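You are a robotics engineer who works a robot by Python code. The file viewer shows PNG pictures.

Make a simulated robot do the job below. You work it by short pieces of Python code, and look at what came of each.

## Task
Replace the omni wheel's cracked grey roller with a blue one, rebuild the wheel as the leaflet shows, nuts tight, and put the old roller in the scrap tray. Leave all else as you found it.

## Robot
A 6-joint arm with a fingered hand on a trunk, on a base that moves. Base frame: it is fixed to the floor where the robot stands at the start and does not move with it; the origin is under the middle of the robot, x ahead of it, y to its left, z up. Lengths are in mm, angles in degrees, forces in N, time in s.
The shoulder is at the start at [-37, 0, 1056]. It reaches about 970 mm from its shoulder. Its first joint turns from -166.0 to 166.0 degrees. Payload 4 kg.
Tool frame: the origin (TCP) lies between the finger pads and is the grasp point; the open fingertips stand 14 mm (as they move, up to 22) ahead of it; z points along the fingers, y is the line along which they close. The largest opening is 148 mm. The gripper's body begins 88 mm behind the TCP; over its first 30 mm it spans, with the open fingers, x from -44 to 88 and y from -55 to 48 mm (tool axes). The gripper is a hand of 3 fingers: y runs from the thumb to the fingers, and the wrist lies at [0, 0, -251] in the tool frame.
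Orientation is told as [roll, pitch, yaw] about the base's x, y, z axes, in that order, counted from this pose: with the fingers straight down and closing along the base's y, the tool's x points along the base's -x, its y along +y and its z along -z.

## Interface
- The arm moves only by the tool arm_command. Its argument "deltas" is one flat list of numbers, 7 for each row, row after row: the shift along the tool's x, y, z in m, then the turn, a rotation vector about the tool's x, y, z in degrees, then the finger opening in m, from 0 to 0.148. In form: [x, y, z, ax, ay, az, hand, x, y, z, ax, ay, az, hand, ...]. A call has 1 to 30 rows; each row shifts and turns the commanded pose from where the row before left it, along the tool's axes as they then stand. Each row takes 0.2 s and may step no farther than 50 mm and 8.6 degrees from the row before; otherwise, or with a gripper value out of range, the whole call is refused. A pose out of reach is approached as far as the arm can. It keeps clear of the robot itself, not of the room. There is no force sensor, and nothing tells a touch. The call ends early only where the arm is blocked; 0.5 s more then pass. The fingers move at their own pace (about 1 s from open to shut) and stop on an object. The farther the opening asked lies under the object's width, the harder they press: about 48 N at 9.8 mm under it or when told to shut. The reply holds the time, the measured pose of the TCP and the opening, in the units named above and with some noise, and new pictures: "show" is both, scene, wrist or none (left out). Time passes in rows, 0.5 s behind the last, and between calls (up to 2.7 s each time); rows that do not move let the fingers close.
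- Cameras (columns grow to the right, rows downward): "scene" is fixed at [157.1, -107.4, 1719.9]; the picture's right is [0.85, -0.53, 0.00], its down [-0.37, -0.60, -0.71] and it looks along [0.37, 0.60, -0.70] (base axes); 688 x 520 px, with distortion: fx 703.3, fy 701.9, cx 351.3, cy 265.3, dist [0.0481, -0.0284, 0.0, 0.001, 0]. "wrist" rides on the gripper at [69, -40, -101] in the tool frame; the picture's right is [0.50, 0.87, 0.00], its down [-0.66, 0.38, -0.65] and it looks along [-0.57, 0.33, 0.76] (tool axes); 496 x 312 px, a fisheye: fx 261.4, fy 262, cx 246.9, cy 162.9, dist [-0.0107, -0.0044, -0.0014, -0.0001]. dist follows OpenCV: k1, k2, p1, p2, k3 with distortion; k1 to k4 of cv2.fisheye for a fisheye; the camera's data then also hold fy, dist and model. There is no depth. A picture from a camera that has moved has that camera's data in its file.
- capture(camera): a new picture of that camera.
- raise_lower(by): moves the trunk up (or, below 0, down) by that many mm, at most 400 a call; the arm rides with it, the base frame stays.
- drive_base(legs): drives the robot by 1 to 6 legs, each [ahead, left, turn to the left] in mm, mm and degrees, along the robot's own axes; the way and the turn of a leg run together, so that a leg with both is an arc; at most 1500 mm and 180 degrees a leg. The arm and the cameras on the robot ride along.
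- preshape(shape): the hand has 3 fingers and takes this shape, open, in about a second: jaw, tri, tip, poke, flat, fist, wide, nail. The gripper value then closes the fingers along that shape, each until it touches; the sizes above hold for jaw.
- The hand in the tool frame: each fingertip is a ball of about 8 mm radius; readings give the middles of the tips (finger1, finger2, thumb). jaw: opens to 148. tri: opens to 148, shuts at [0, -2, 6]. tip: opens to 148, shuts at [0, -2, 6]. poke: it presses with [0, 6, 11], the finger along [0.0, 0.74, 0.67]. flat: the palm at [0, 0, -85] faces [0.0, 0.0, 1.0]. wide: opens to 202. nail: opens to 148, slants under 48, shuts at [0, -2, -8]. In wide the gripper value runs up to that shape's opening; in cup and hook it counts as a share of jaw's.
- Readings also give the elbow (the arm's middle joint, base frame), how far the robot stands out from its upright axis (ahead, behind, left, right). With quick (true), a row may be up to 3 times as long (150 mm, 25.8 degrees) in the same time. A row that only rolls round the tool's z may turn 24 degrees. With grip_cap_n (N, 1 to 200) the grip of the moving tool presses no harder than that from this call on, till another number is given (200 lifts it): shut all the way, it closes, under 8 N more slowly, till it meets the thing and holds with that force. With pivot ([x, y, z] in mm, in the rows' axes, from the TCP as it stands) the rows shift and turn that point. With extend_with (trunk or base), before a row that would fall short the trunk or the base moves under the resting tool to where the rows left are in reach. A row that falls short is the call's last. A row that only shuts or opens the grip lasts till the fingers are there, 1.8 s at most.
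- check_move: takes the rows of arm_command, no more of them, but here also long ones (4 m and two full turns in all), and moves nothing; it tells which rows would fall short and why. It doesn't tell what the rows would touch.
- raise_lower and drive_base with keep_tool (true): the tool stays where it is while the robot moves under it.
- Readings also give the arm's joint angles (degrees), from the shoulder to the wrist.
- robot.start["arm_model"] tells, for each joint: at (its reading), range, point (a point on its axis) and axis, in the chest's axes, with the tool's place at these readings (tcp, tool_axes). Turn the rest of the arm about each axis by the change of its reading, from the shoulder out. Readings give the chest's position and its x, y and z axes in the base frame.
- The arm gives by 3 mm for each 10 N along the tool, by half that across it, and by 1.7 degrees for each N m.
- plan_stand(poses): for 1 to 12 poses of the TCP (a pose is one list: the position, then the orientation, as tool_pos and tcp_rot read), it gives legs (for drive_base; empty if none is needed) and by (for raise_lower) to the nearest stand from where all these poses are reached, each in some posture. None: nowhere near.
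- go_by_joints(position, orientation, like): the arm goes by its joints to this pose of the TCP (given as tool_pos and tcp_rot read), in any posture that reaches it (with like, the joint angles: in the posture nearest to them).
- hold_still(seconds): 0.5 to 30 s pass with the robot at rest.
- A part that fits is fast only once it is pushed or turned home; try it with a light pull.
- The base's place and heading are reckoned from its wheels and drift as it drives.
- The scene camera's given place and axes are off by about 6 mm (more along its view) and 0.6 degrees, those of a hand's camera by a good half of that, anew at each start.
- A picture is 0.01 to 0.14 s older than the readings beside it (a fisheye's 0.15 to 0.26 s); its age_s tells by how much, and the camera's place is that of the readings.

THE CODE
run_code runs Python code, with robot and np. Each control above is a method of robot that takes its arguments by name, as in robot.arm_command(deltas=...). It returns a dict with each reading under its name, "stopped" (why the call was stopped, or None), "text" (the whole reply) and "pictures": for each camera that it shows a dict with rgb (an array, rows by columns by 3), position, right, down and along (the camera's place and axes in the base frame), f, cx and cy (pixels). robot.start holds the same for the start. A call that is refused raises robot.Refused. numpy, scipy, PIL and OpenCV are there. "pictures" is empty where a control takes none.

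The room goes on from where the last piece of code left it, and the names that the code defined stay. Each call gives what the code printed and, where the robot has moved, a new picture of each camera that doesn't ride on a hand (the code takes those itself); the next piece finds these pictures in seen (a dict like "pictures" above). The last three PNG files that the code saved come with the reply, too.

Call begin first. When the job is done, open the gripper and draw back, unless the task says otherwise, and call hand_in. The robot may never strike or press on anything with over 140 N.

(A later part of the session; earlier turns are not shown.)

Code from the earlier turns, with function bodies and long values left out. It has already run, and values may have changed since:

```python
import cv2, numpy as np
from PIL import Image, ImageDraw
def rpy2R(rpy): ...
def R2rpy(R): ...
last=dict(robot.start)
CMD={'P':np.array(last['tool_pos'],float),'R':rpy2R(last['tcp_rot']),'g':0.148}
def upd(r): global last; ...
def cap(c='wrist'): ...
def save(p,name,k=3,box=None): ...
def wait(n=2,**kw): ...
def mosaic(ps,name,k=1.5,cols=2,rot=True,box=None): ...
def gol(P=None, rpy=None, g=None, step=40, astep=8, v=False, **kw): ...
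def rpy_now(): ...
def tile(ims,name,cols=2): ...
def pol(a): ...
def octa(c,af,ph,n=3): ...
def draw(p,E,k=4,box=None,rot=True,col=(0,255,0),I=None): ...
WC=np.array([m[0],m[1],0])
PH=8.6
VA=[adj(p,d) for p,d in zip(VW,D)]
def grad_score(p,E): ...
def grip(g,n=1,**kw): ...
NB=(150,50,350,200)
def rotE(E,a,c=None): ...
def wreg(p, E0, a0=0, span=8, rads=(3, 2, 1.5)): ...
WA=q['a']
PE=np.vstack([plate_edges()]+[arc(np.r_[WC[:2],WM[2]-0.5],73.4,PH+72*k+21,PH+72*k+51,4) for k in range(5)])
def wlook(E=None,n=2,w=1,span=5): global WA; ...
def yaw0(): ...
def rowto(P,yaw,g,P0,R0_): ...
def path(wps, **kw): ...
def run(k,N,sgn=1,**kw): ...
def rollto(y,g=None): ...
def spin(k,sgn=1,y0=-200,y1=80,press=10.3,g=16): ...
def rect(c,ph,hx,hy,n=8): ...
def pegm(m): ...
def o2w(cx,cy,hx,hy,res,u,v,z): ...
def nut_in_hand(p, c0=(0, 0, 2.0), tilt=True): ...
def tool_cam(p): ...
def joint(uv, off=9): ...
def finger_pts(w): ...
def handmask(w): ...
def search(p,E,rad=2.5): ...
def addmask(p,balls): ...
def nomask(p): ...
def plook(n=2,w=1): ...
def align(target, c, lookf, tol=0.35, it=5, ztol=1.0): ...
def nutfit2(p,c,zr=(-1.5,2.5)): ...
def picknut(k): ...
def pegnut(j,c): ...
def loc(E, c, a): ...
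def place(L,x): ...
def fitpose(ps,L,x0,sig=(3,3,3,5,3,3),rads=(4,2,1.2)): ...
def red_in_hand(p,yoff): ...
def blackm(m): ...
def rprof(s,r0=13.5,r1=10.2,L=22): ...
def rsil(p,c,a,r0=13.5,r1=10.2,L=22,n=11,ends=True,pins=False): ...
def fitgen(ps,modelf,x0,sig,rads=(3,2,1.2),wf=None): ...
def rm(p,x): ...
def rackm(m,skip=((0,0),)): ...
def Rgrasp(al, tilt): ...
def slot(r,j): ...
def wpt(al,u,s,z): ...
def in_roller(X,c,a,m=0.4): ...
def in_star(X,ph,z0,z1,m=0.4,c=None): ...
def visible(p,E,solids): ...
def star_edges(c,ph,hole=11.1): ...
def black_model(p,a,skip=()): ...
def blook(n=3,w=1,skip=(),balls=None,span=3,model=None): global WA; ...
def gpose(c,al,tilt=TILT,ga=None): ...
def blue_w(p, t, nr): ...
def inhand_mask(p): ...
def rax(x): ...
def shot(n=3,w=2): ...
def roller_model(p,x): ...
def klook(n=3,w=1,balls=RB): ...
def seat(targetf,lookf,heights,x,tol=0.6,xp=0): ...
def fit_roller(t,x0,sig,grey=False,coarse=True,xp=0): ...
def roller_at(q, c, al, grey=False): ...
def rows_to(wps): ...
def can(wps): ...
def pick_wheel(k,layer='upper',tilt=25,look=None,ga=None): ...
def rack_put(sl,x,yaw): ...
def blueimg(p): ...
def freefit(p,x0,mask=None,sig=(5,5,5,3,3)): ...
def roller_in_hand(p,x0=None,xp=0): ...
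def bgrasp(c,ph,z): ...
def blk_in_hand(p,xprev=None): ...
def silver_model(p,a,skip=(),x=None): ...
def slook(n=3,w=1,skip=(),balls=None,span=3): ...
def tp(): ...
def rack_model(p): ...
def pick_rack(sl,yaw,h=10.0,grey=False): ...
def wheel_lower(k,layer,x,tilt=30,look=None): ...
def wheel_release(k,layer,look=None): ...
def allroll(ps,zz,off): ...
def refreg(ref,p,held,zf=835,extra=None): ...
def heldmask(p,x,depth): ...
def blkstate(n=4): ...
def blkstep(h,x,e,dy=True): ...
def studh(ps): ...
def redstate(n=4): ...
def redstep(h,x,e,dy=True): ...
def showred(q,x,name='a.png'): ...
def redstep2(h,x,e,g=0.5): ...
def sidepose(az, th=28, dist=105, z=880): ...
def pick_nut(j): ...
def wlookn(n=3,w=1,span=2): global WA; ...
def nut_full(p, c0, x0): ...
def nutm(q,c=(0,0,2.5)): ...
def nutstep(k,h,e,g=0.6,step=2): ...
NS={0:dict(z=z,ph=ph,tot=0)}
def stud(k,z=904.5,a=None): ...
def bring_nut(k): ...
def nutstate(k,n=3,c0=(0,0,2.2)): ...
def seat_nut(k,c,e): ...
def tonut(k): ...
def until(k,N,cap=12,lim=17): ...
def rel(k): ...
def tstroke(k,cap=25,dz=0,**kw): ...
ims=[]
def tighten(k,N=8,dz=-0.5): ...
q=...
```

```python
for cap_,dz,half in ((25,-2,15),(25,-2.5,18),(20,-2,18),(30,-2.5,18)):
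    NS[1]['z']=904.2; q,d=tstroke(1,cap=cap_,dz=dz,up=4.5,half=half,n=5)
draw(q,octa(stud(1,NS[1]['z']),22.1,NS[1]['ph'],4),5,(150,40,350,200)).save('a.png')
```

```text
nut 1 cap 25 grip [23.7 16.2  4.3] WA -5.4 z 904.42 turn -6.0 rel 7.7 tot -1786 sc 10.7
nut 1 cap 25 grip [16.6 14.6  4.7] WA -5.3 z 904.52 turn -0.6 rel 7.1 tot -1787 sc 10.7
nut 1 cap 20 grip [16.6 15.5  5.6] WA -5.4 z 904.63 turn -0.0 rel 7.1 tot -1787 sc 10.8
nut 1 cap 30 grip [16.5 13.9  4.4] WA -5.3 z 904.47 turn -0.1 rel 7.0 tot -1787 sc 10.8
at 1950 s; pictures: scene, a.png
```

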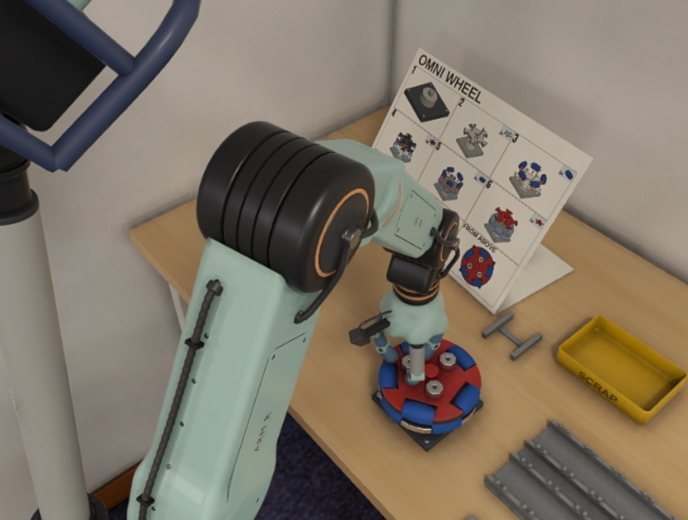

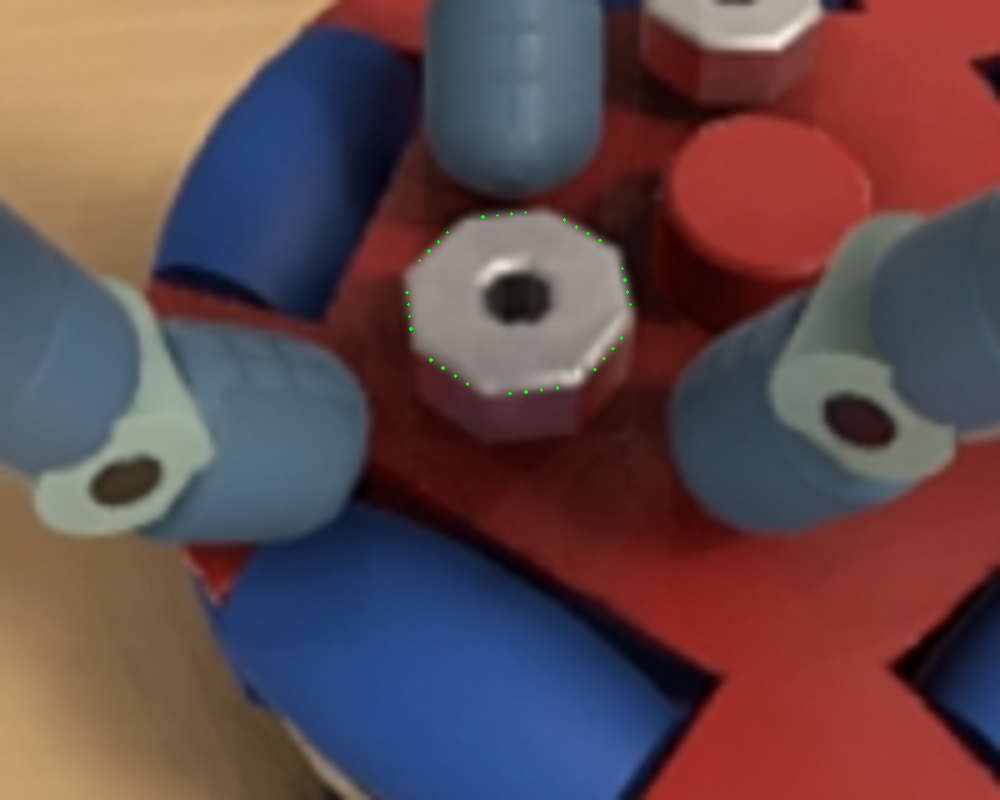

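```python
def watch(k,cap=25,dz=-1.5,half=17,n=4):
    zg=904.2+3.5+dz; s=stud(k); yc=yaw0(); Pu=np.r_[s[:2],zg+4]; Pg=np.r_[s[:2],zg]; a0=yc+half; a1=yc-half; y=rpy_now()[2]; r0=rel(k)
    path([(Pu,y+(a0-y)*i/3,36) for i in (1,2,3)]+[(Pg,a0,36)])
    grip(10,2,grip_cap_n=cap); ps=[]
    for i in range(n+1):
        a=a0+(a1-a0)*i/n
        if i: path([(Pg,0.5*(a+rpy_now()[2]),10),(Pg,a,10)])
        p=shot(1,1); ps.append(p); T=np.array(last['fingertips'])
        print('yaw err %.2f'%((last['tcp_rot'][2]-a+180)%360-180),'pos',(np.array(last['tool_pos'])-Pg).round(1),'w',last['grip_width'],'r',np.hypot(T[:,0],T[:,1]).round(1),'ang',(np.degrees(np.arctan2(T[:,1],T[:,0]))-[30,150,-90]).round(0),'z',T[:,2])
    grip(36); path([(Pu,a1,36)]+[(Pu,a1+(yc-a1)*i/3,36) for i in (1,2,3)])
    q=wlook(n=3); sc_,z,ph2=nutfit2(q,stud(k,903.8)); NS[k]['ph']=ph2; d=(rel(k)-r0+36)%45-36; NS[k]['tot']+=d; print('turn %.1f rel %.1f z %.2f'%(d,rel(k),z))
    mosaic(ps+[q],'a.png',k=2.5,cols=3,box=NB)
watch(1)
```

```text
yaw err -0.69 pos [ 1.  -1.5 -1.4] w 14.3 r [14.7 13.5 13.9] ang [-2.  4.  1.] z [6.2 5.1 5. ]
yaw err -0.39 pos [-1.1  0.  -0.2] w 13.9 r [14.5 14.9 13.9] ang [-8. -4.  1.] z [4.9 5.8 5. ]
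yaw err -0.49 pos [-0.5  0.6 -0.2] w 13.8 r [13.9 14.9 13.9] ang [-11.  -4.   1.] z [5.3 5.8 5. ]
yaw err -0.09 pos [-1.9  0.8 -0.3] w 13.0 r [13.  15.4 13.9] ang [-7. -0.  1.] z [5.6 6.2 5. ]
yaw err -0.29 pos [-1.6  0.5  0. ] w 13.1 r [14.6 14.3 13.4] ang [-10.   2.   3.] z [6.1 6.  4.9]
turn -13.3 rel -6.3 z 904.53
at 1962 s; pictures: scene, a.png
```

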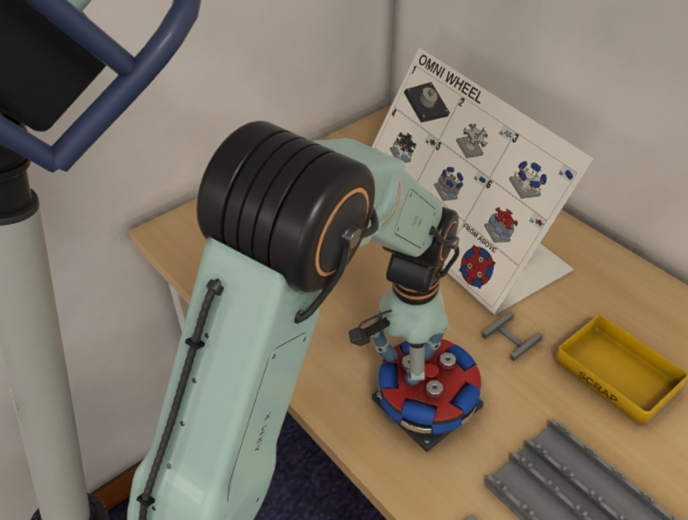

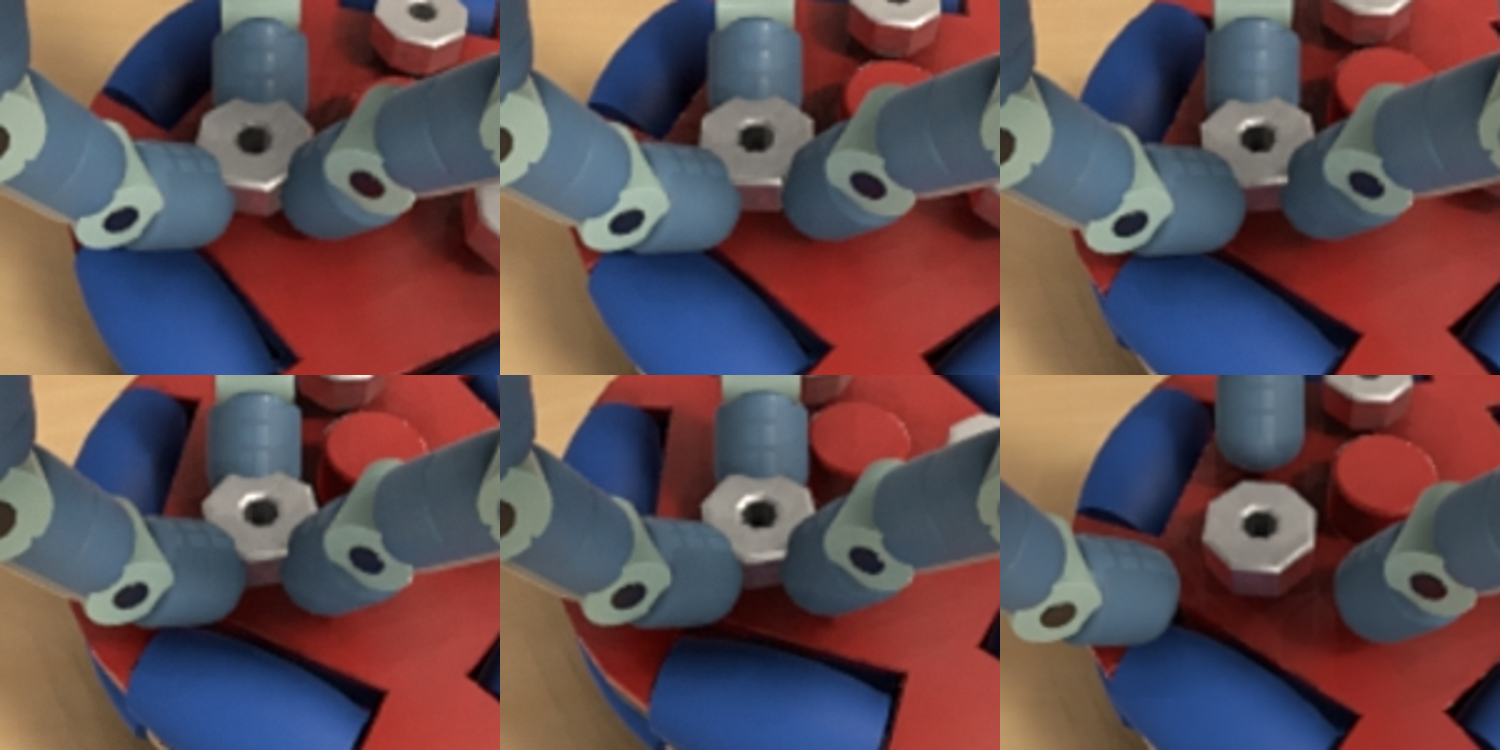

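```python
def slow(k,cap=25,dz=-1.5,half=17,n=4,gc=10,show=False):
    zg=904.2+3.5+dz; s=stud(k); yc=yaw0(); Pu=np.r_[s[:2],zg+4]; Pg=np.r_[s[:2],zg]; a0=yc+half; a1=yc-half; y=rpy_now()[2]; r0=rel(k)
    path([(Pu,y+(a0-y)*i/3,36) for i in (1,2,3)]+[(Pg,a0,36)])
    grip(gc,2,grip_cap_n=cap); wait(1); w0=last['grip_width']
    path([(Pg,a0+(a1-a0)*i/12,gc) for i in range(1,13)]+[(Pg,a1,gc)]*2)
    p=shot(1,0) if show else None
    T=np.array(last['fingertips']); ye=(last['tcp_rot'][2]-a1+180)%360-180; w1=last['grip_width']
    grip(36); path([(Pu,a1,36)]+[(Pu,a1+(yc-a1)*i/3,36) for i in (1,2,3)])
    q=wlook(n=3); sc_,z,ph2=nutfit2(q,stud(k,903.8)); NS[k]['ph']=ph2; d=(rel(k)-r0+36)%45-36; NS[k]['tot']+=d
    print('nut',k,'cap',cap,'gc',gc,'w',w0,w1,'yaw err %.2f'%ye,'r',np.hypot(T[:,0],T[:,1]).round(1),'tipz',T[:,2],'| turn %.1f rel %.1f tot %.0f z %.2f WA %.1f'%(d,rel(k),NS[k]['tot'],z,WA)); return q,d
for cap_,gc in ((25,10),(25,5),(32,5)):
    q,d=slow(1,cap=cap_,gc=gc)
draw(q,octa(stud(1,904.4),22.1,NS[1]['ph'],4),5,(150,40,350,200)).save('a.png')
```

```text
nut 1 cap 25 gc 10 w 21.9 22.6 yaw err -0.24 r [15.6 16.9 14.8] tipz [3.8 4.9 4.7] | turn 1.0 rel -5.3 tot -1799 z 904.48 WA -5.2
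nut 1 cap 25 gc 5 w 21.2 21.0 yaw err -0.05 r [14.4 16.9 15.2] tipz [4.1 4.6 3.7] | turn -2.0 rel -7.2 tot -1801 z 904.52 WA -5.2
nut 1 cap 32 gc 5 w 21.1 21.1 yaw err -0.47 r [15.5 17.  13.2] tipz [3.8 4.2 5. ] | turn 0.9 rel -6.3 tot -1800 z 904.53 WA -5.1
at 1991 s; pictures: scene, a.png
```

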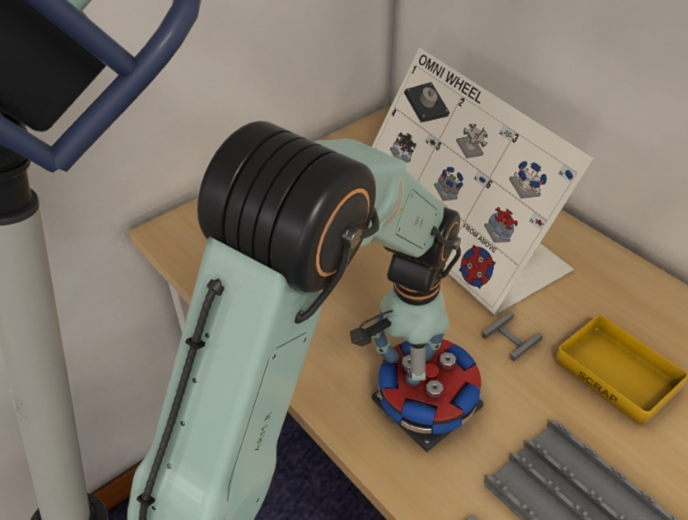

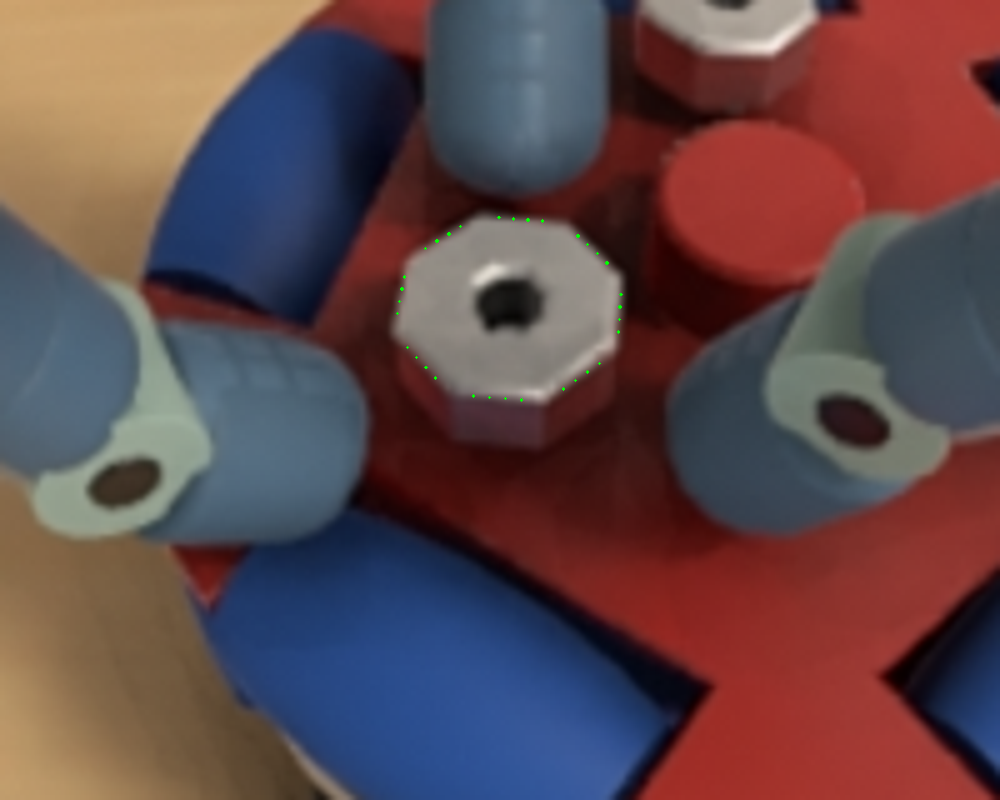

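```python
gol(np.r_[CMD['P'][:2],928],g=36,step=8); gol(stud(2,928))
q=spin(2,sgn=-1,press=10.5,g=15)
q=tonut(2); q=until(2,7)
draw(q,octa(stud(2,NS[2]['z']),22.1,NS[2]['ph'],4),5,(150,40,350,200)).save('a.png'); print(rel(2))
```

```text
grip [15.7 15.5  5.9 10.9] WA -4.8 z 904.76 turn -257 tot -1624 sc 11.6
nut 2 z 904.78 ph 27.7 rel -20.9 WA -5.0
0 grip [20.6 17.1  5.7] WA -5.0 off [-0.2  0.3  6.8] z 904.97 turn -27 tot -1651 sc 10.4
wall 21.01555061340332
0 grip [19.7 17.1  5.8] WA -5.1 off [0.3 0.3 5.2] z 904.69 turn -30 tot -1681 sc 10.0
wall 25.679640769958496
0 grip [19.9 16.5  5.5] WA -5.2 off [-0.3  0.   6.9] z 904.54 turn -27 tot -1709 sc 10.0
wall 17.6833336353302
0 grip [16.2 16.9  5.9] WA -5.1 off [-0.7  0.3  6.5] z 904.48 turn -28 tot -1736 sc 9.9
wall 21.29506230354309
0 grip [19.2 17.2  5.5] WA -5.1 off [-0.3 -0.1  4.9] z 904.50 turn -29 tot -1766 sc 9.9
wall 23.285222053527832
0 grip [21.1 16.8  4.7] WA -5.1 off [ 0.3 -0.2  6.3] z 904.44 turn -28 tot -1794 sc 10.0
wall 21.213107347488403
0 grip [21.  17.4  4.9] WA -5.4 off [0.2 0.3 6.6] z 904.23 turn -32 tot -1826 sc 10.0
wall 23.617027044296265
2.8776869066771695
at 2054 s; pictures: scene, a.png
```

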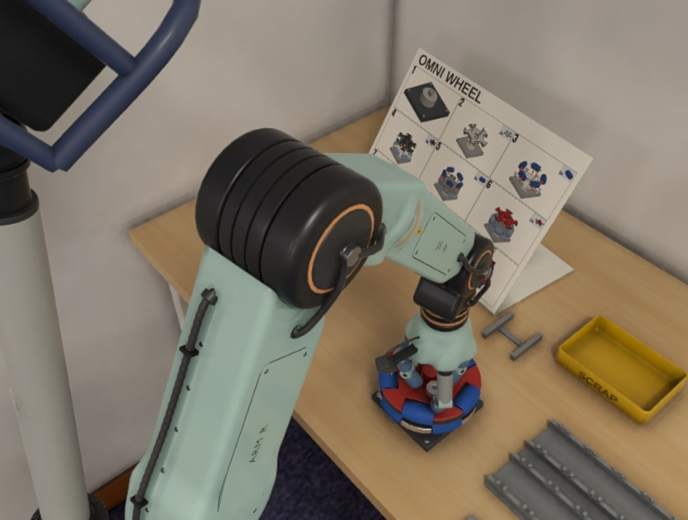

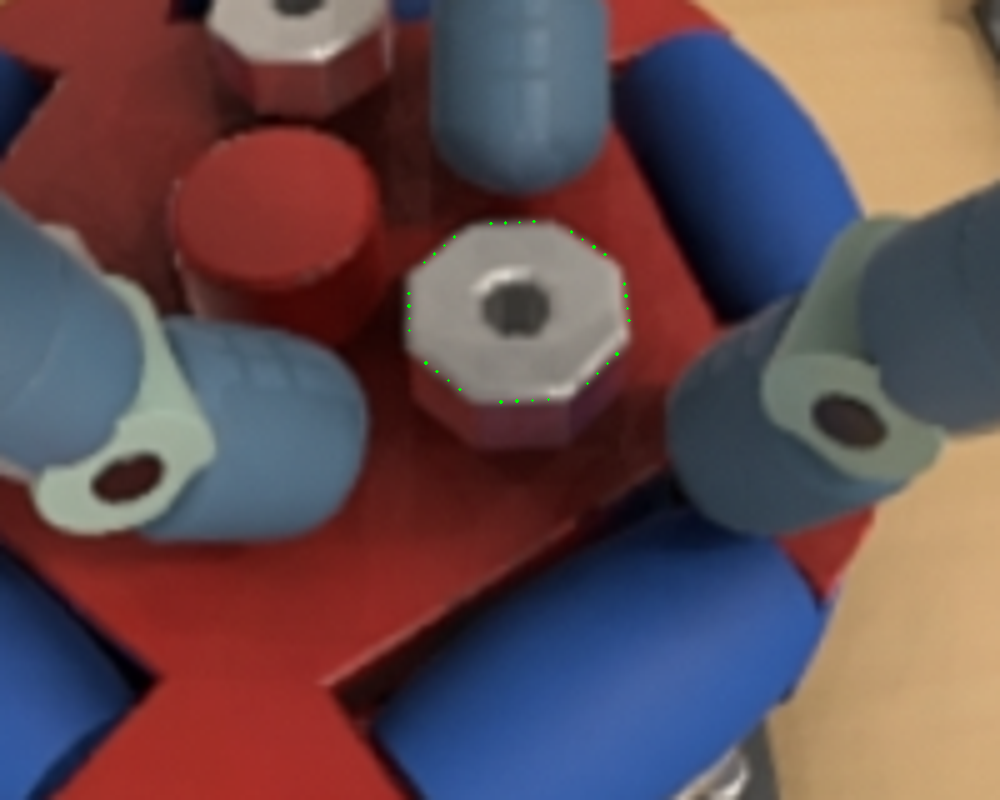

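```python
q=until(2,8)
draw(q,octa(stud(2,NS[2]['z']),22.1,NS[2]['ph'],4),5,(150,40,350,200)).save('a.png'); print(rel(2))
```

```text
0 grip [20.7 17.1  4.9] WA -5.4 off [-0.1  0.   6. ] z 904.05 turn -24 tot -1850 sc 9.6
wall 28.414408445358276
0 grip [20.  16.7  5.4] WA -5.3 off [ 0.3 -0.5  6.4] z 903.95 turn -29 tot -1879 sc 9.7
wall 18.682947635650635
0 grip [22.4 17.2  4.9] WA -5.3 off [-0.5  0.5  5.6] z 903.89 turn -24 tot -1902 sc 9.9
wall 19.735836267471313
0 grip [20.5 16.5  5. ] WA -5.4 off [ 0.2 -0.1  6.2] z 903.96 turn -19 tot -1922 sc 10.3
wall 17.445907831192017
0 grip [21.7 16.3  5. ] WA -5.4 off [-0.6  0.3  5.8] z 903.86 turn -2 tot -1923 sc 10.1
wall 21.592042684555054
resists
-4.641002822866742
at 2087 s; pictures: scene, a.png
```

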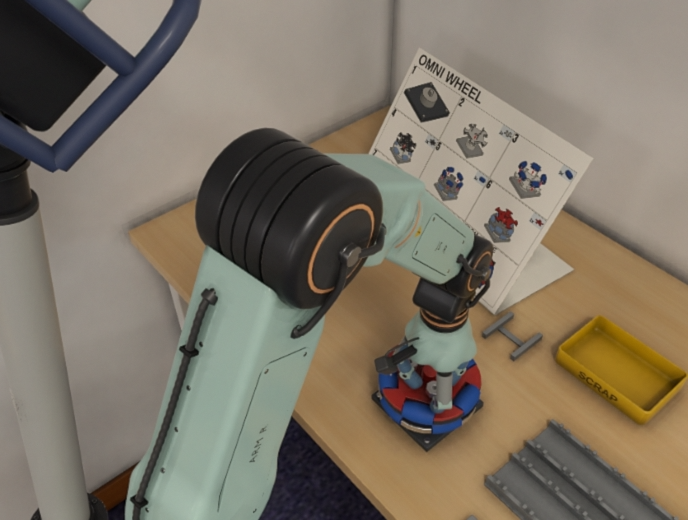

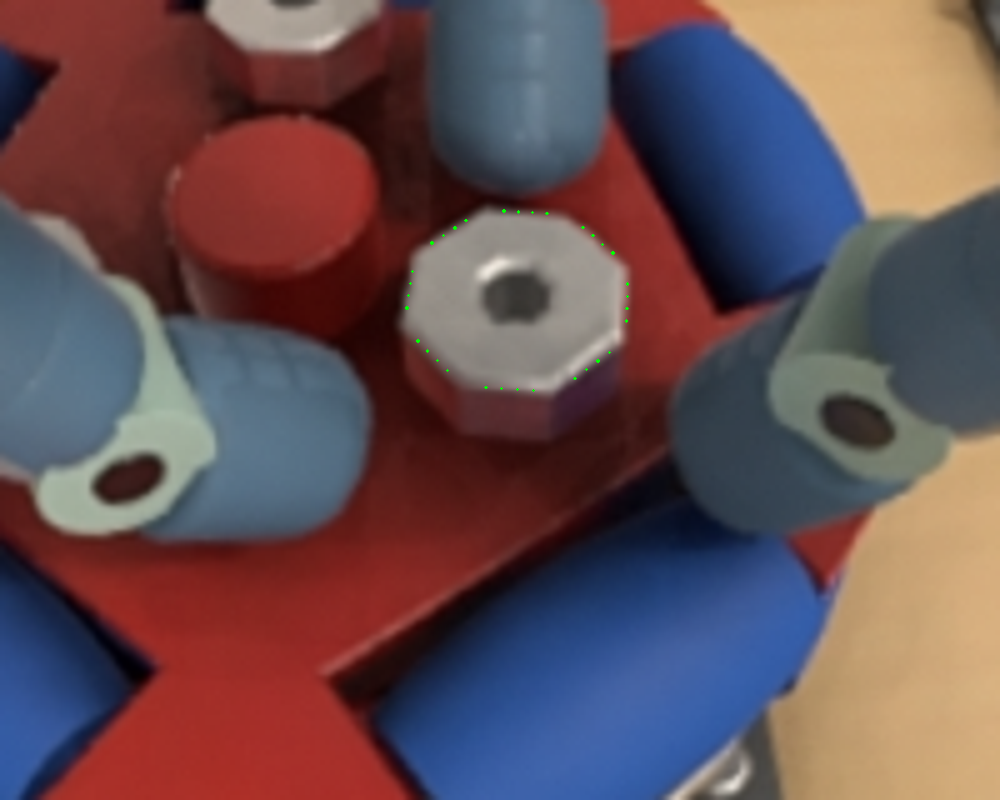

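```python
small=0
for i in range(8):
    q,d=slow(2,cap=25 if i%2==0 else 30,gc=10 if i%2==0 else 6)
    small=small+1 if abs(d)<1.6 else 0
    if small>=3: break
draw(q,octa(stud(2,903.9),22.1,NS[2]['ph'],4),5,(150,40,350,200)).save('a.png')
```

```text
nut 2 cap 25 gc 10 w 21.2 21.1 yaw err -0.21 r [17.1 14.6 15.9] tipz [5.1 5.3 4.1] | turn -24.7 rel 15.6 tot -1948 z 903.93 WA -5.1
nut 2 cap 30 gc 6 w 18.0 18.2 yaw err -0.21 r [15.6 16.8 14.1] tipz [4.5 6.2 5. ] | turn -20.4 rel -4.8 tot -1969 z 903.98 WA -5.1
nut 2 cap 25 gc 10 w 16.8 16.4 yaw err -0.33 r [15.8 17.3 13.8] tipz [4.2 6.2 4.8] | turn -0.0 rel -4.8 tot -1969 z 903.83 WA -5.4
nut 2 cap 30 gc 6 w 16.0 15.0 yaw err -0.31 r [13.7 16.1 13. ] tipz [5.  5.7 4.4] | turn -1.4 rel -6.2 tot -1970 z 903.73 WA -4.8
nut 2 cap 25 gc 10 w 20.2 19.3 yaw err -0.10 r [15.6 18.2 14.2] tipz [3.8 4.9 4.2] | turn 0.6 rel -5.6 tot -1969 z 903.82 WA -5.0
at 2134 s; pictures: scene, a.png
```

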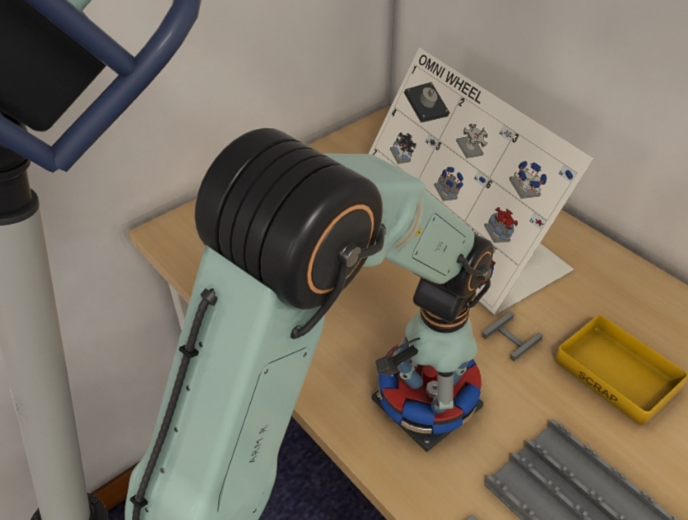

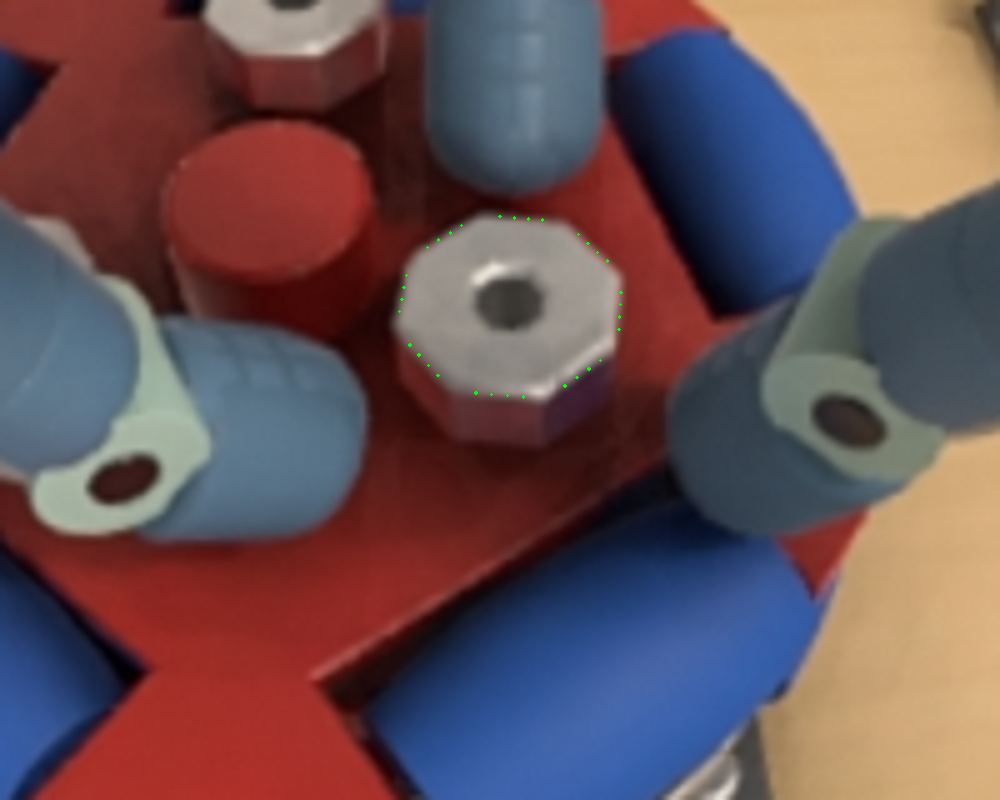

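```python
NS[0]['z']=904.2; q=tonut(0)
small=0
for i in range(6):
    q,d=slow(0,cap=25 if i%2==0 else 30,gc=10 if i%2==0 else 6)
    small=small+1 if abs(d)<1.6 else 0
    if small>=3: break
draw(q,octa(stud(0,903.9),22.1,NS[0]['ph'],4),5,(150,40,350,200)).save('a.png')
```

```text
nut 0 z 903.66 ph 1.6 rel -2.0 WA -4.9
nut 0 cap 25 gc 10 w 12.9 12.8 yaw err -0.08 r [14.9 12.6 12.5] tipz [5.6 5.4 6.6] | turn -22.5 rel 20.5 tot -1822 z 903.55 WA -4.2
STOPPED None 10.688852534452849 0.35182761430504655
time: 2154.6
tool_pos: [587.6, 355.6, 903.7]
tcp_rot: [-0.3, 0.0, -42.4]
grip_width: 10.1
shape: jaw
fingertips: [[2.4, 5.1, 1.4], [-3.8, -15.9, -5.2], [-0.1, 1.1, -0.8]]
joint angles: [-15.9, 16.1, 0.0, 110.3, -4.1, 44.3, -24.4]
elbow: [348.6, 252.9, 1376.4]
joints allow a turn about the tool's z of: [190.0, -140.0]
trunk travel left (down, up): [-208.0, 109.0]
robot x, y, heading: [194.1, 202.7, 4.6]
stands out: [465.0, 309.0, 338.0, 260.0]
chest position: [124.1, 196.2, 1062.3]
chest axes: [[0.9817, 0.0788, -0.1733], [-0.08, 0.9968, -0.0002], [0.1727, 0.014, 0.9849]]
cmd [597.98 355.07 906.2 ] [  0.     0.   -42.58]
Traceback (most recent call last):
  File "code156", line 4, in <module>
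    q,d=slow(0,cap=25 if i%2==0 else 30,gc=10 if i%2==0 else 6)
        ~~~~^^^^^^^^^^^^^^^^^^^^^^^^^^^^^^^^^^^^^^^^^^^^^^^^^^^
  File "code152", line 5, in slow
    path([(Pg,a0+(a1-a0)*i/12,gc) for i in range(1,13)]+[(Pg,a1,gc)]*2)
    ~~~~^^^^^^^^^^^^^^^^^^^^^^^^^^^^^^^^^^^^^^^^^^^^^^^^^^^^^^^^^^^^^^^
  File "code39", line 14, in path
    return send(rows,**kw)
  File "code23", line 17, in send
    print('STOPPED',r['stopped'],e,ea); print(r['text']); print('cmd',CMD['P'],R2rpy(CMD['R'])); sync(); raise Short()
                                                                                                         ^^^^^^^^^^^^^
Short
at 2155 s; pictures: scene
```

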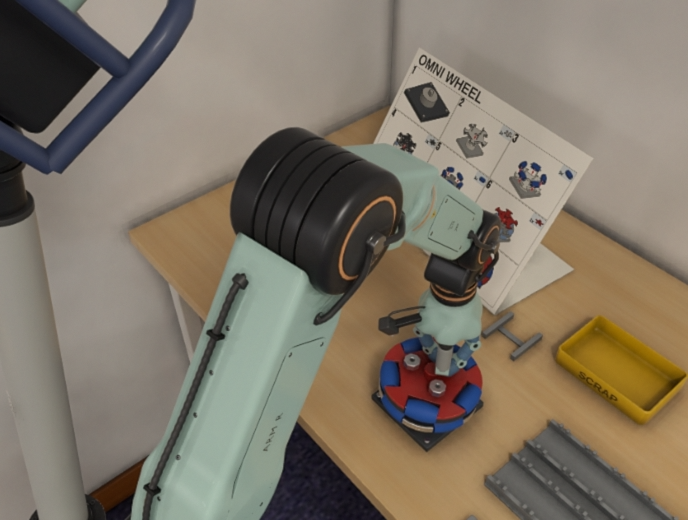

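```python
p=robot.capture(camera='wrist')['pictures']['wrist']; s=cap('scene')
Image.fromarray(p['rgb']).rotate(180).resize((1488,936),Image.BICUBIC).save('a.png'); save(s,'b.png',8,(365,315,495,460)); print(CMD)
```

```text
{'P': array([587.6, 355.6, 903.7]), 'R': array([[-0.74,  0.67, -0.  ],
       [ 0.67,  0.74, -0.  ],
       [ 0.  , -0.01, -1.  ]]), 'g': 0.006}
at 2155 s; pictures: a.png, b.png
```

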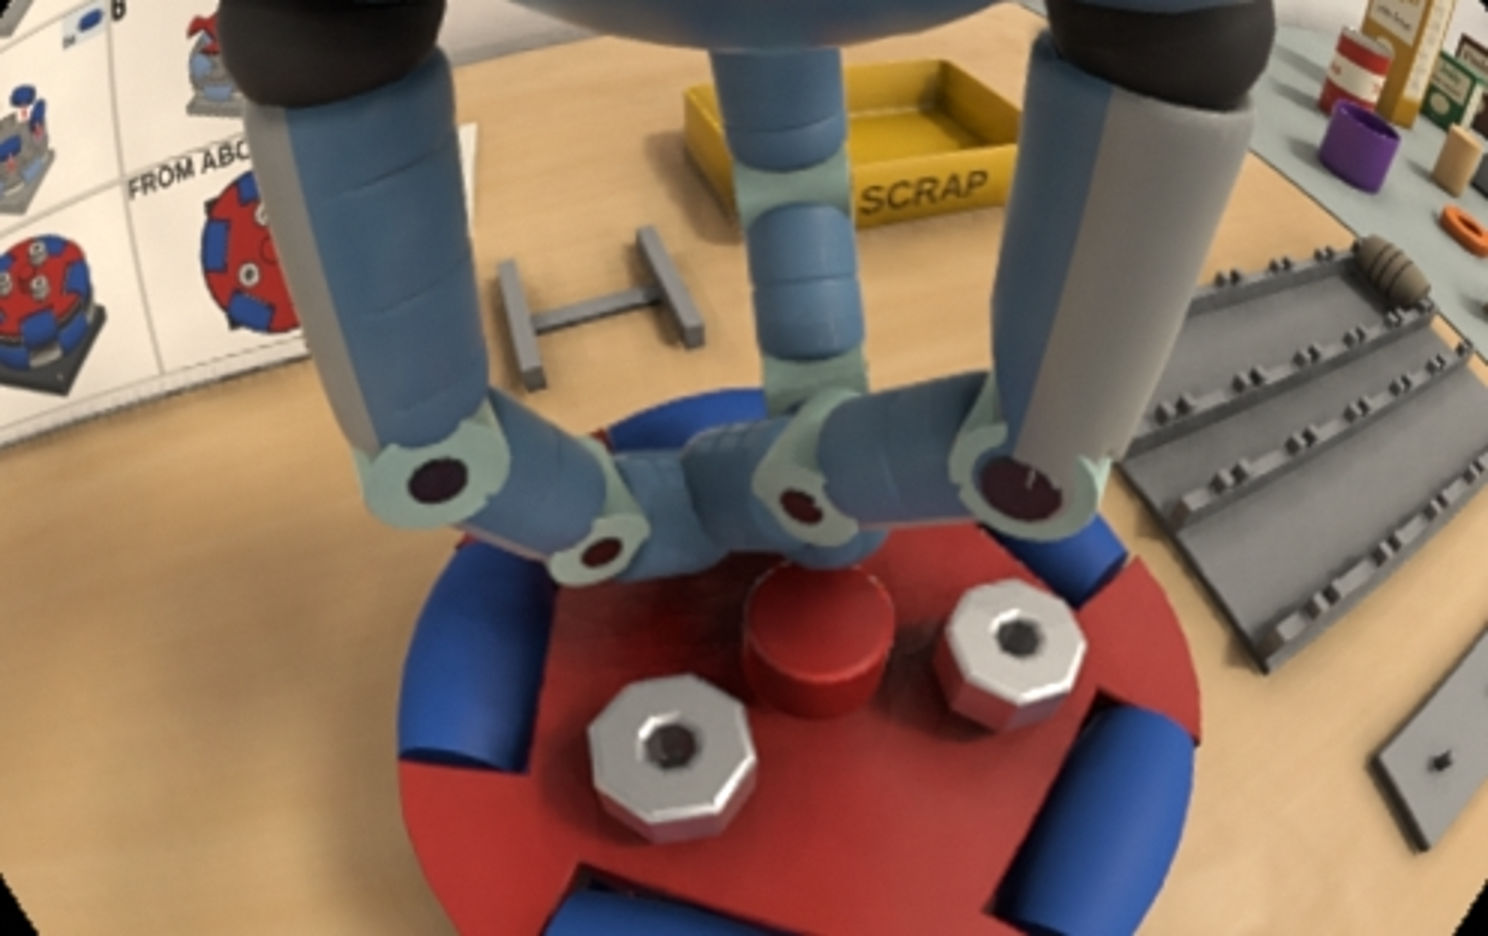

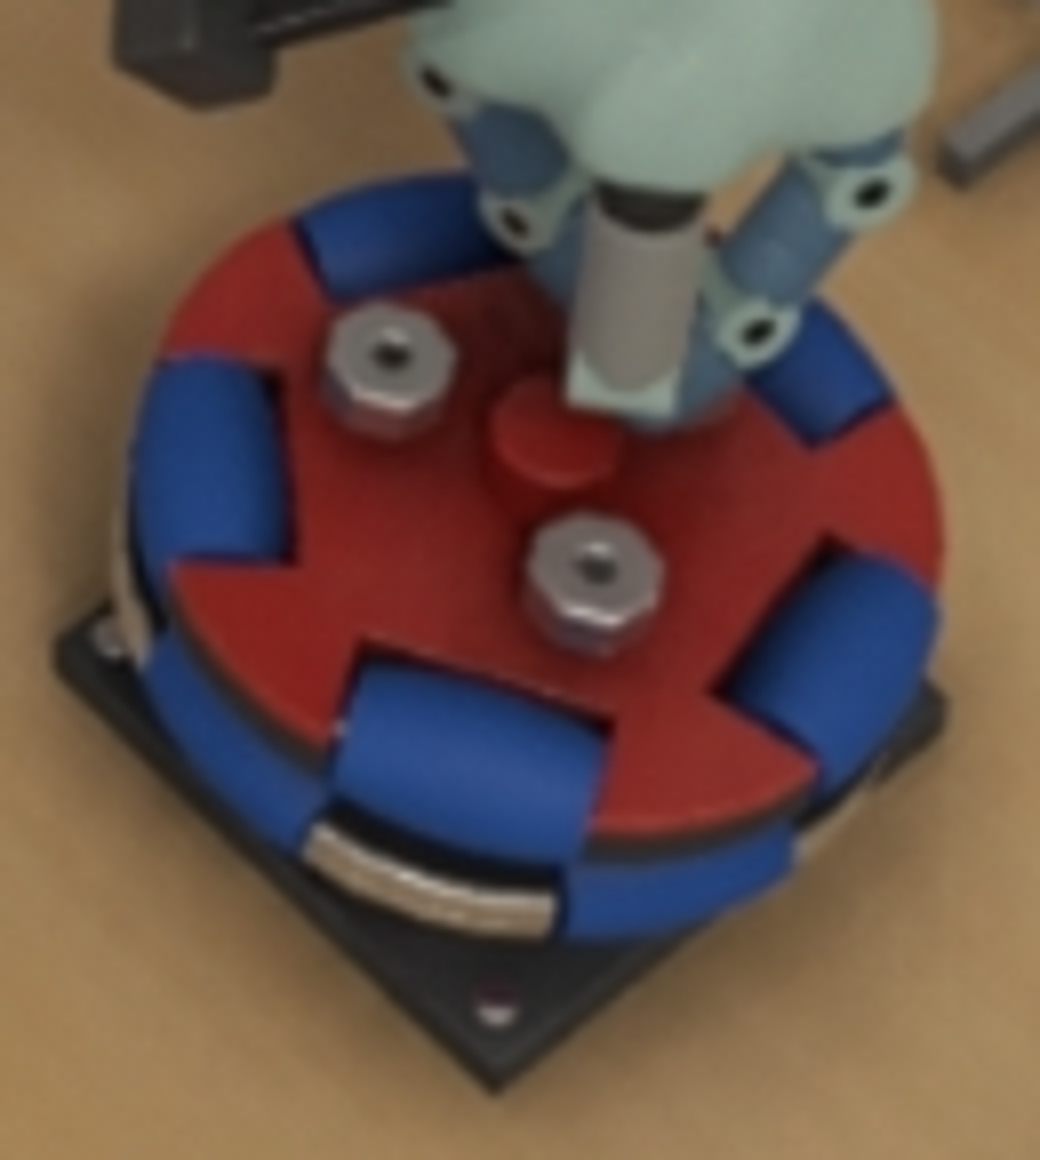

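```python
Rc=rpy2R([0,0,-42.58])
rows=[]
for d in ([-4,0,1],[-4,0,2],[-1,0,5],[0,0,6],[0,0,8]):
    rows+=list(Rc.T@np.array(d)/1000)+[0,0,0,0.014]
r=robot.arm_command(deltas=[float(v) for v in rows],grip_cap_n=5,show='both'); print(r['text'])
Image.fromarray(r['pictures']['wrist']['rgb']).rotate(180).resize((1488,936),Image.BICUBIC).save('a.png'); save(r['pictures']['scene'],'b.png',8,(365,315,495,460))
```

```text
time: 2156.7
tool_pos: [587.2, 354.1, 928.5]
tcp_rot: [0.1, -0.2, -42.7]
grip_width: 14.1
shape: jaw
fingertips: [[12.9, 7.4, 6.1], [-13.9, 8.7, 6.2], [-0.9, -15.6, 6.0]]
joint angles: [-16.3, 13.1, 0.0, 110.1, -4.1, 47.0, -23.9]
elbow: [331.5, 246.7, 1386.8]
joints allow a turn about the tool's z of: [190.0, -150.0]
trunk travel left (down, up): [-208.0, 109.0]
robot x, y, heading: [194.4, 202.7, 4.6]
stands out: [465.0, 307.0, 338.0, 260.0]
chest position: [126.9, 196.6, 1061.2]
chest axes: [[0.9813, 0.0783, -0.1759], [-0.0796, 0.9968, 0.0], [0.1754, 0.014, 0.9844]]
at 2157 s; pictures: scene, a.png, b.png
```

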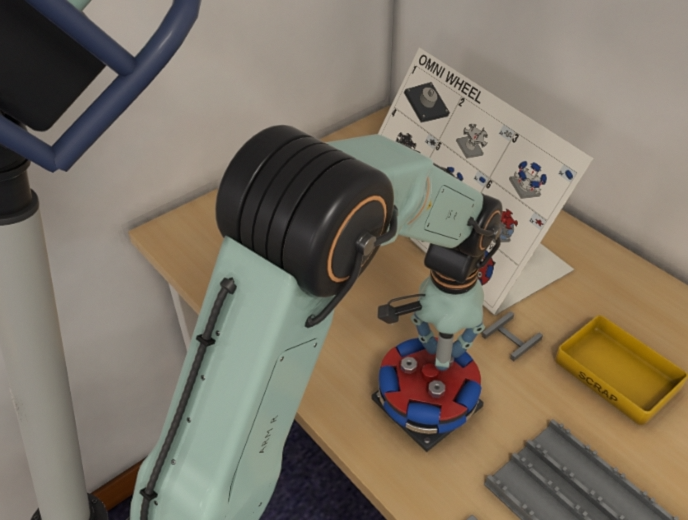

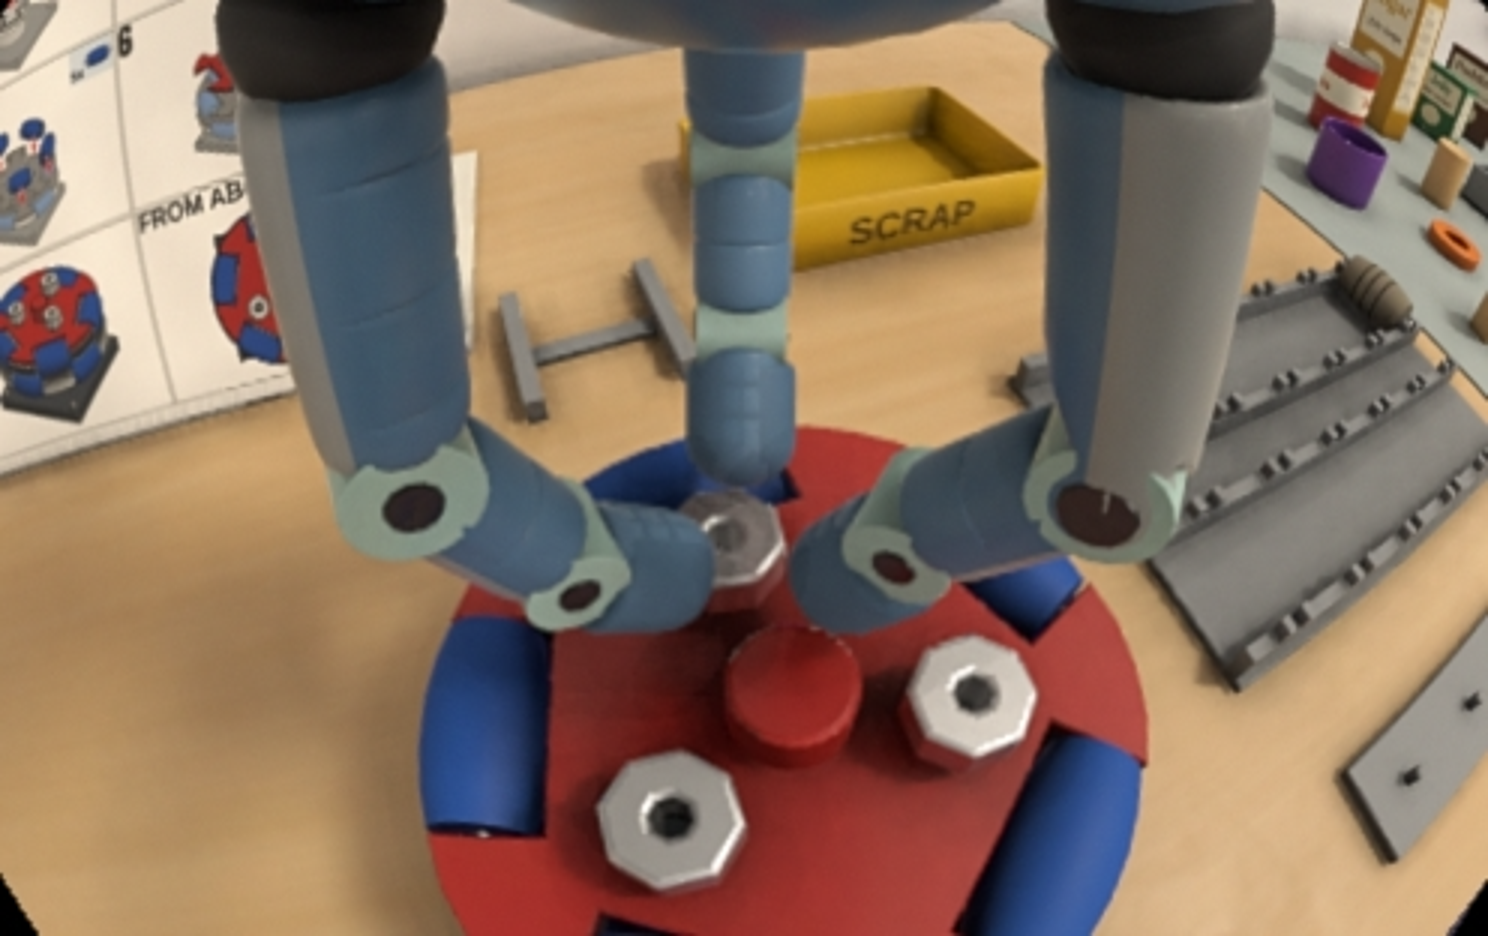

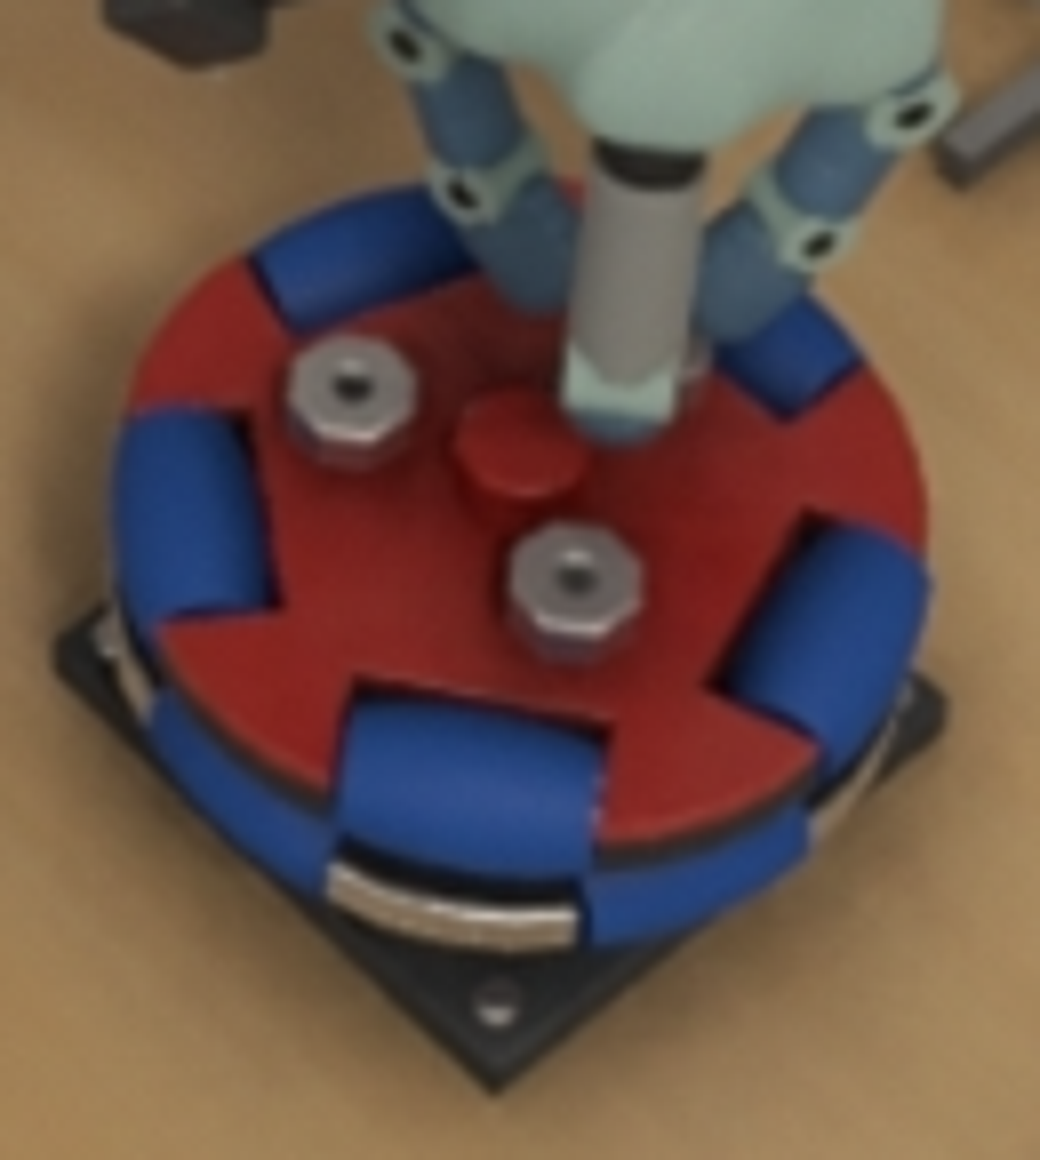

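```python
upd(r); CMD['P']=np.array([588.98,355.07,928.2]); CMD['R']=Rc; CMD['g']=0.014
gol(np.r_[WC[:2],945],g=70,step=10)
q=wlook(n=3,span=8); print(WA,q['d'])
for nm in ['LV','CAL','SV','VW','VA','qs','PV','RV','PA']:
    L=globals()[nm]; print(nm,len(L),[ (np.round(p_['P']).astype(int).tolist(), int(R2rpy(p_['R'])[2]), p_.get('w')) for p_ in L if 'P' in p_][:14])
```

```text
1.0330993825584425 [ 0.12  0.6   0.5   0.01 -0.01 -0.  ]
LV 3 []
CAL 8 []
SV 4 []
VW 11 []
VA 11 [([564, 355, 949], 89, 146.9), ([564, 355, 949], 45, 146.9), ([564, 355, 949], 0, 146.9), ([564, 355, 949], -44, 146.9), ([564, 355, 950], -89, 146.9), ([564, 355, 950], -135, 146.9), ([564, 355, 949], 179, 146.9), ([564, 355, 950], 134, 146.9), ([654, 362, 915], 151, 146.9), ([594, 439, 915], -143, 146.9), ([498, 419, 916], -77, 146.9)]
qs 7 [([554, 324, 923], 80, 38.1), ([555, 322, 925], 80, 39.1), ([555, 322, 925], 80, 37.8), ([555, 322, 926], 80, 37.8), ([555, 323, 926], 80, 38.1), ([555, 322, 927], 80, 38.1), ([557, 322, 927], 80, 37.9)]
PV 4 [([491, 115, 900], -19, 147.3), ([491, 115, 901], -109, 147.3), ([490, 114, 901], 159, 147.3), ([492, 113, 900], 60, 147.3)]
RV 6 [([613, 171, 919], -19, 147.3), ([611, 169, 915], 159, 147.3), ([631, 57, 916], 159, 147.3), ([632, 59, 916], -109, 147.3), ([631, 60, 916], -20, 147.3), ([662, 120, 915], 59, 147.3)]
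PA 4 [([490, 115, 900], -19, 147.3), ([492, 115, 901], -109, 147.3), ([490, 114, 901], 159, 147.3), ([492, 113, 900], 60, 147.3)]
at 2158 s; pictures: scene
```

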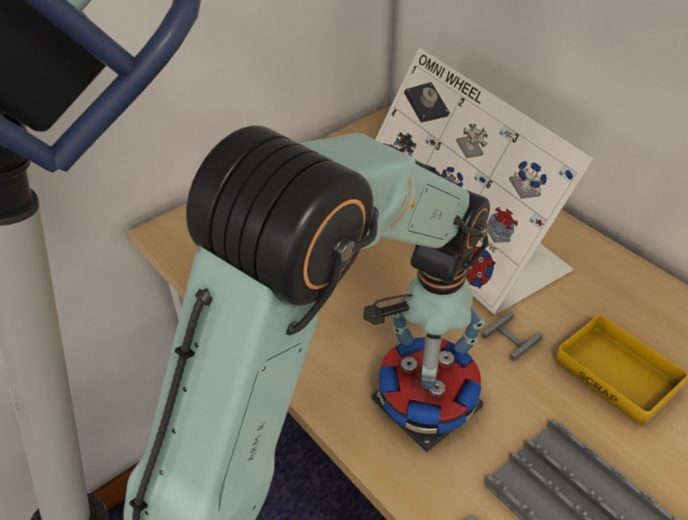

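```python
def views8():
    gol(np.r_[564,355,949.5],g=147,step=15); out=[]
    for yw in (90,45,0,-45,-90,-135,-180,-225):
        rollto(yw); out.append(shot(4,2))
    return out
def nutsfit(ps,a0):
    qs_=[wreg(p,PE,a0,2) for p in ps]; a=np.mean([q['a'] for q in qs_]); out=[]
    for k in range(3):
        res=[]
        c=np.r_[WC[:2],904.2]+32*pol(PH+a+120*k)
        ph0=max((sum(grad_score(q,octa(c+[dx,dy,0]*np.ones(3),22.1,ph,4)) for q in qs_),ph) for ph in np.arange(0,45,3) for dx,dy in ((0,0),))[1]
        mod=lambda p,x: np.vstack([octa(c+x[:3],x[4],x[3],4)])
        x=fitgen(qs_,mod,[0,0,0,ph0,22.1],[3,3,3,10,1],(2.5,1.5,1.2))
        out.append(np.r_[x[:2],904.2+x[2],(x[3]-PH-a+22.5)%45-22.5,x[4]])
    return a,np.array(out),qs_
a,o,_=nutsfit(VA[:8],0); print('orig',a); print(o.round(2))
NV=views8(); a,o2,qs8=nutsfit(NV,WA); print('now',a); print(o2.round(2)); print((o2-o).round(2))
mosaic([VA[2],NV[2],VA[6],NV[6]],'a.png',k=3,cols=2,box=(130,30,370,230))
```

```text
orig 0.000977663676896591
[[  0.03   0.19 903.99   0.64  22.19]
 [  0.12   0.12 904.11   0.69  22.18]
 [  0.06   0.27 904.3    0.58  21.98]]
now 1.033091936434813
[[  0.29   0.4  903.97 -12.75  22.21]
 [  0.48   0.46 904.01  -6.05  22.16]
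 [  0.29   0.59 904.23  -4.58  21.98]]
[[  0.27   0.21  -0.02 -13.38   0.02]
 [  0.36   0.34  -0.1   -6.74  -0.02]
 [  0.23   0.31  -0.07  -5.16  -0.  ]]
at 2170 s; pictures: scene, a.png
```

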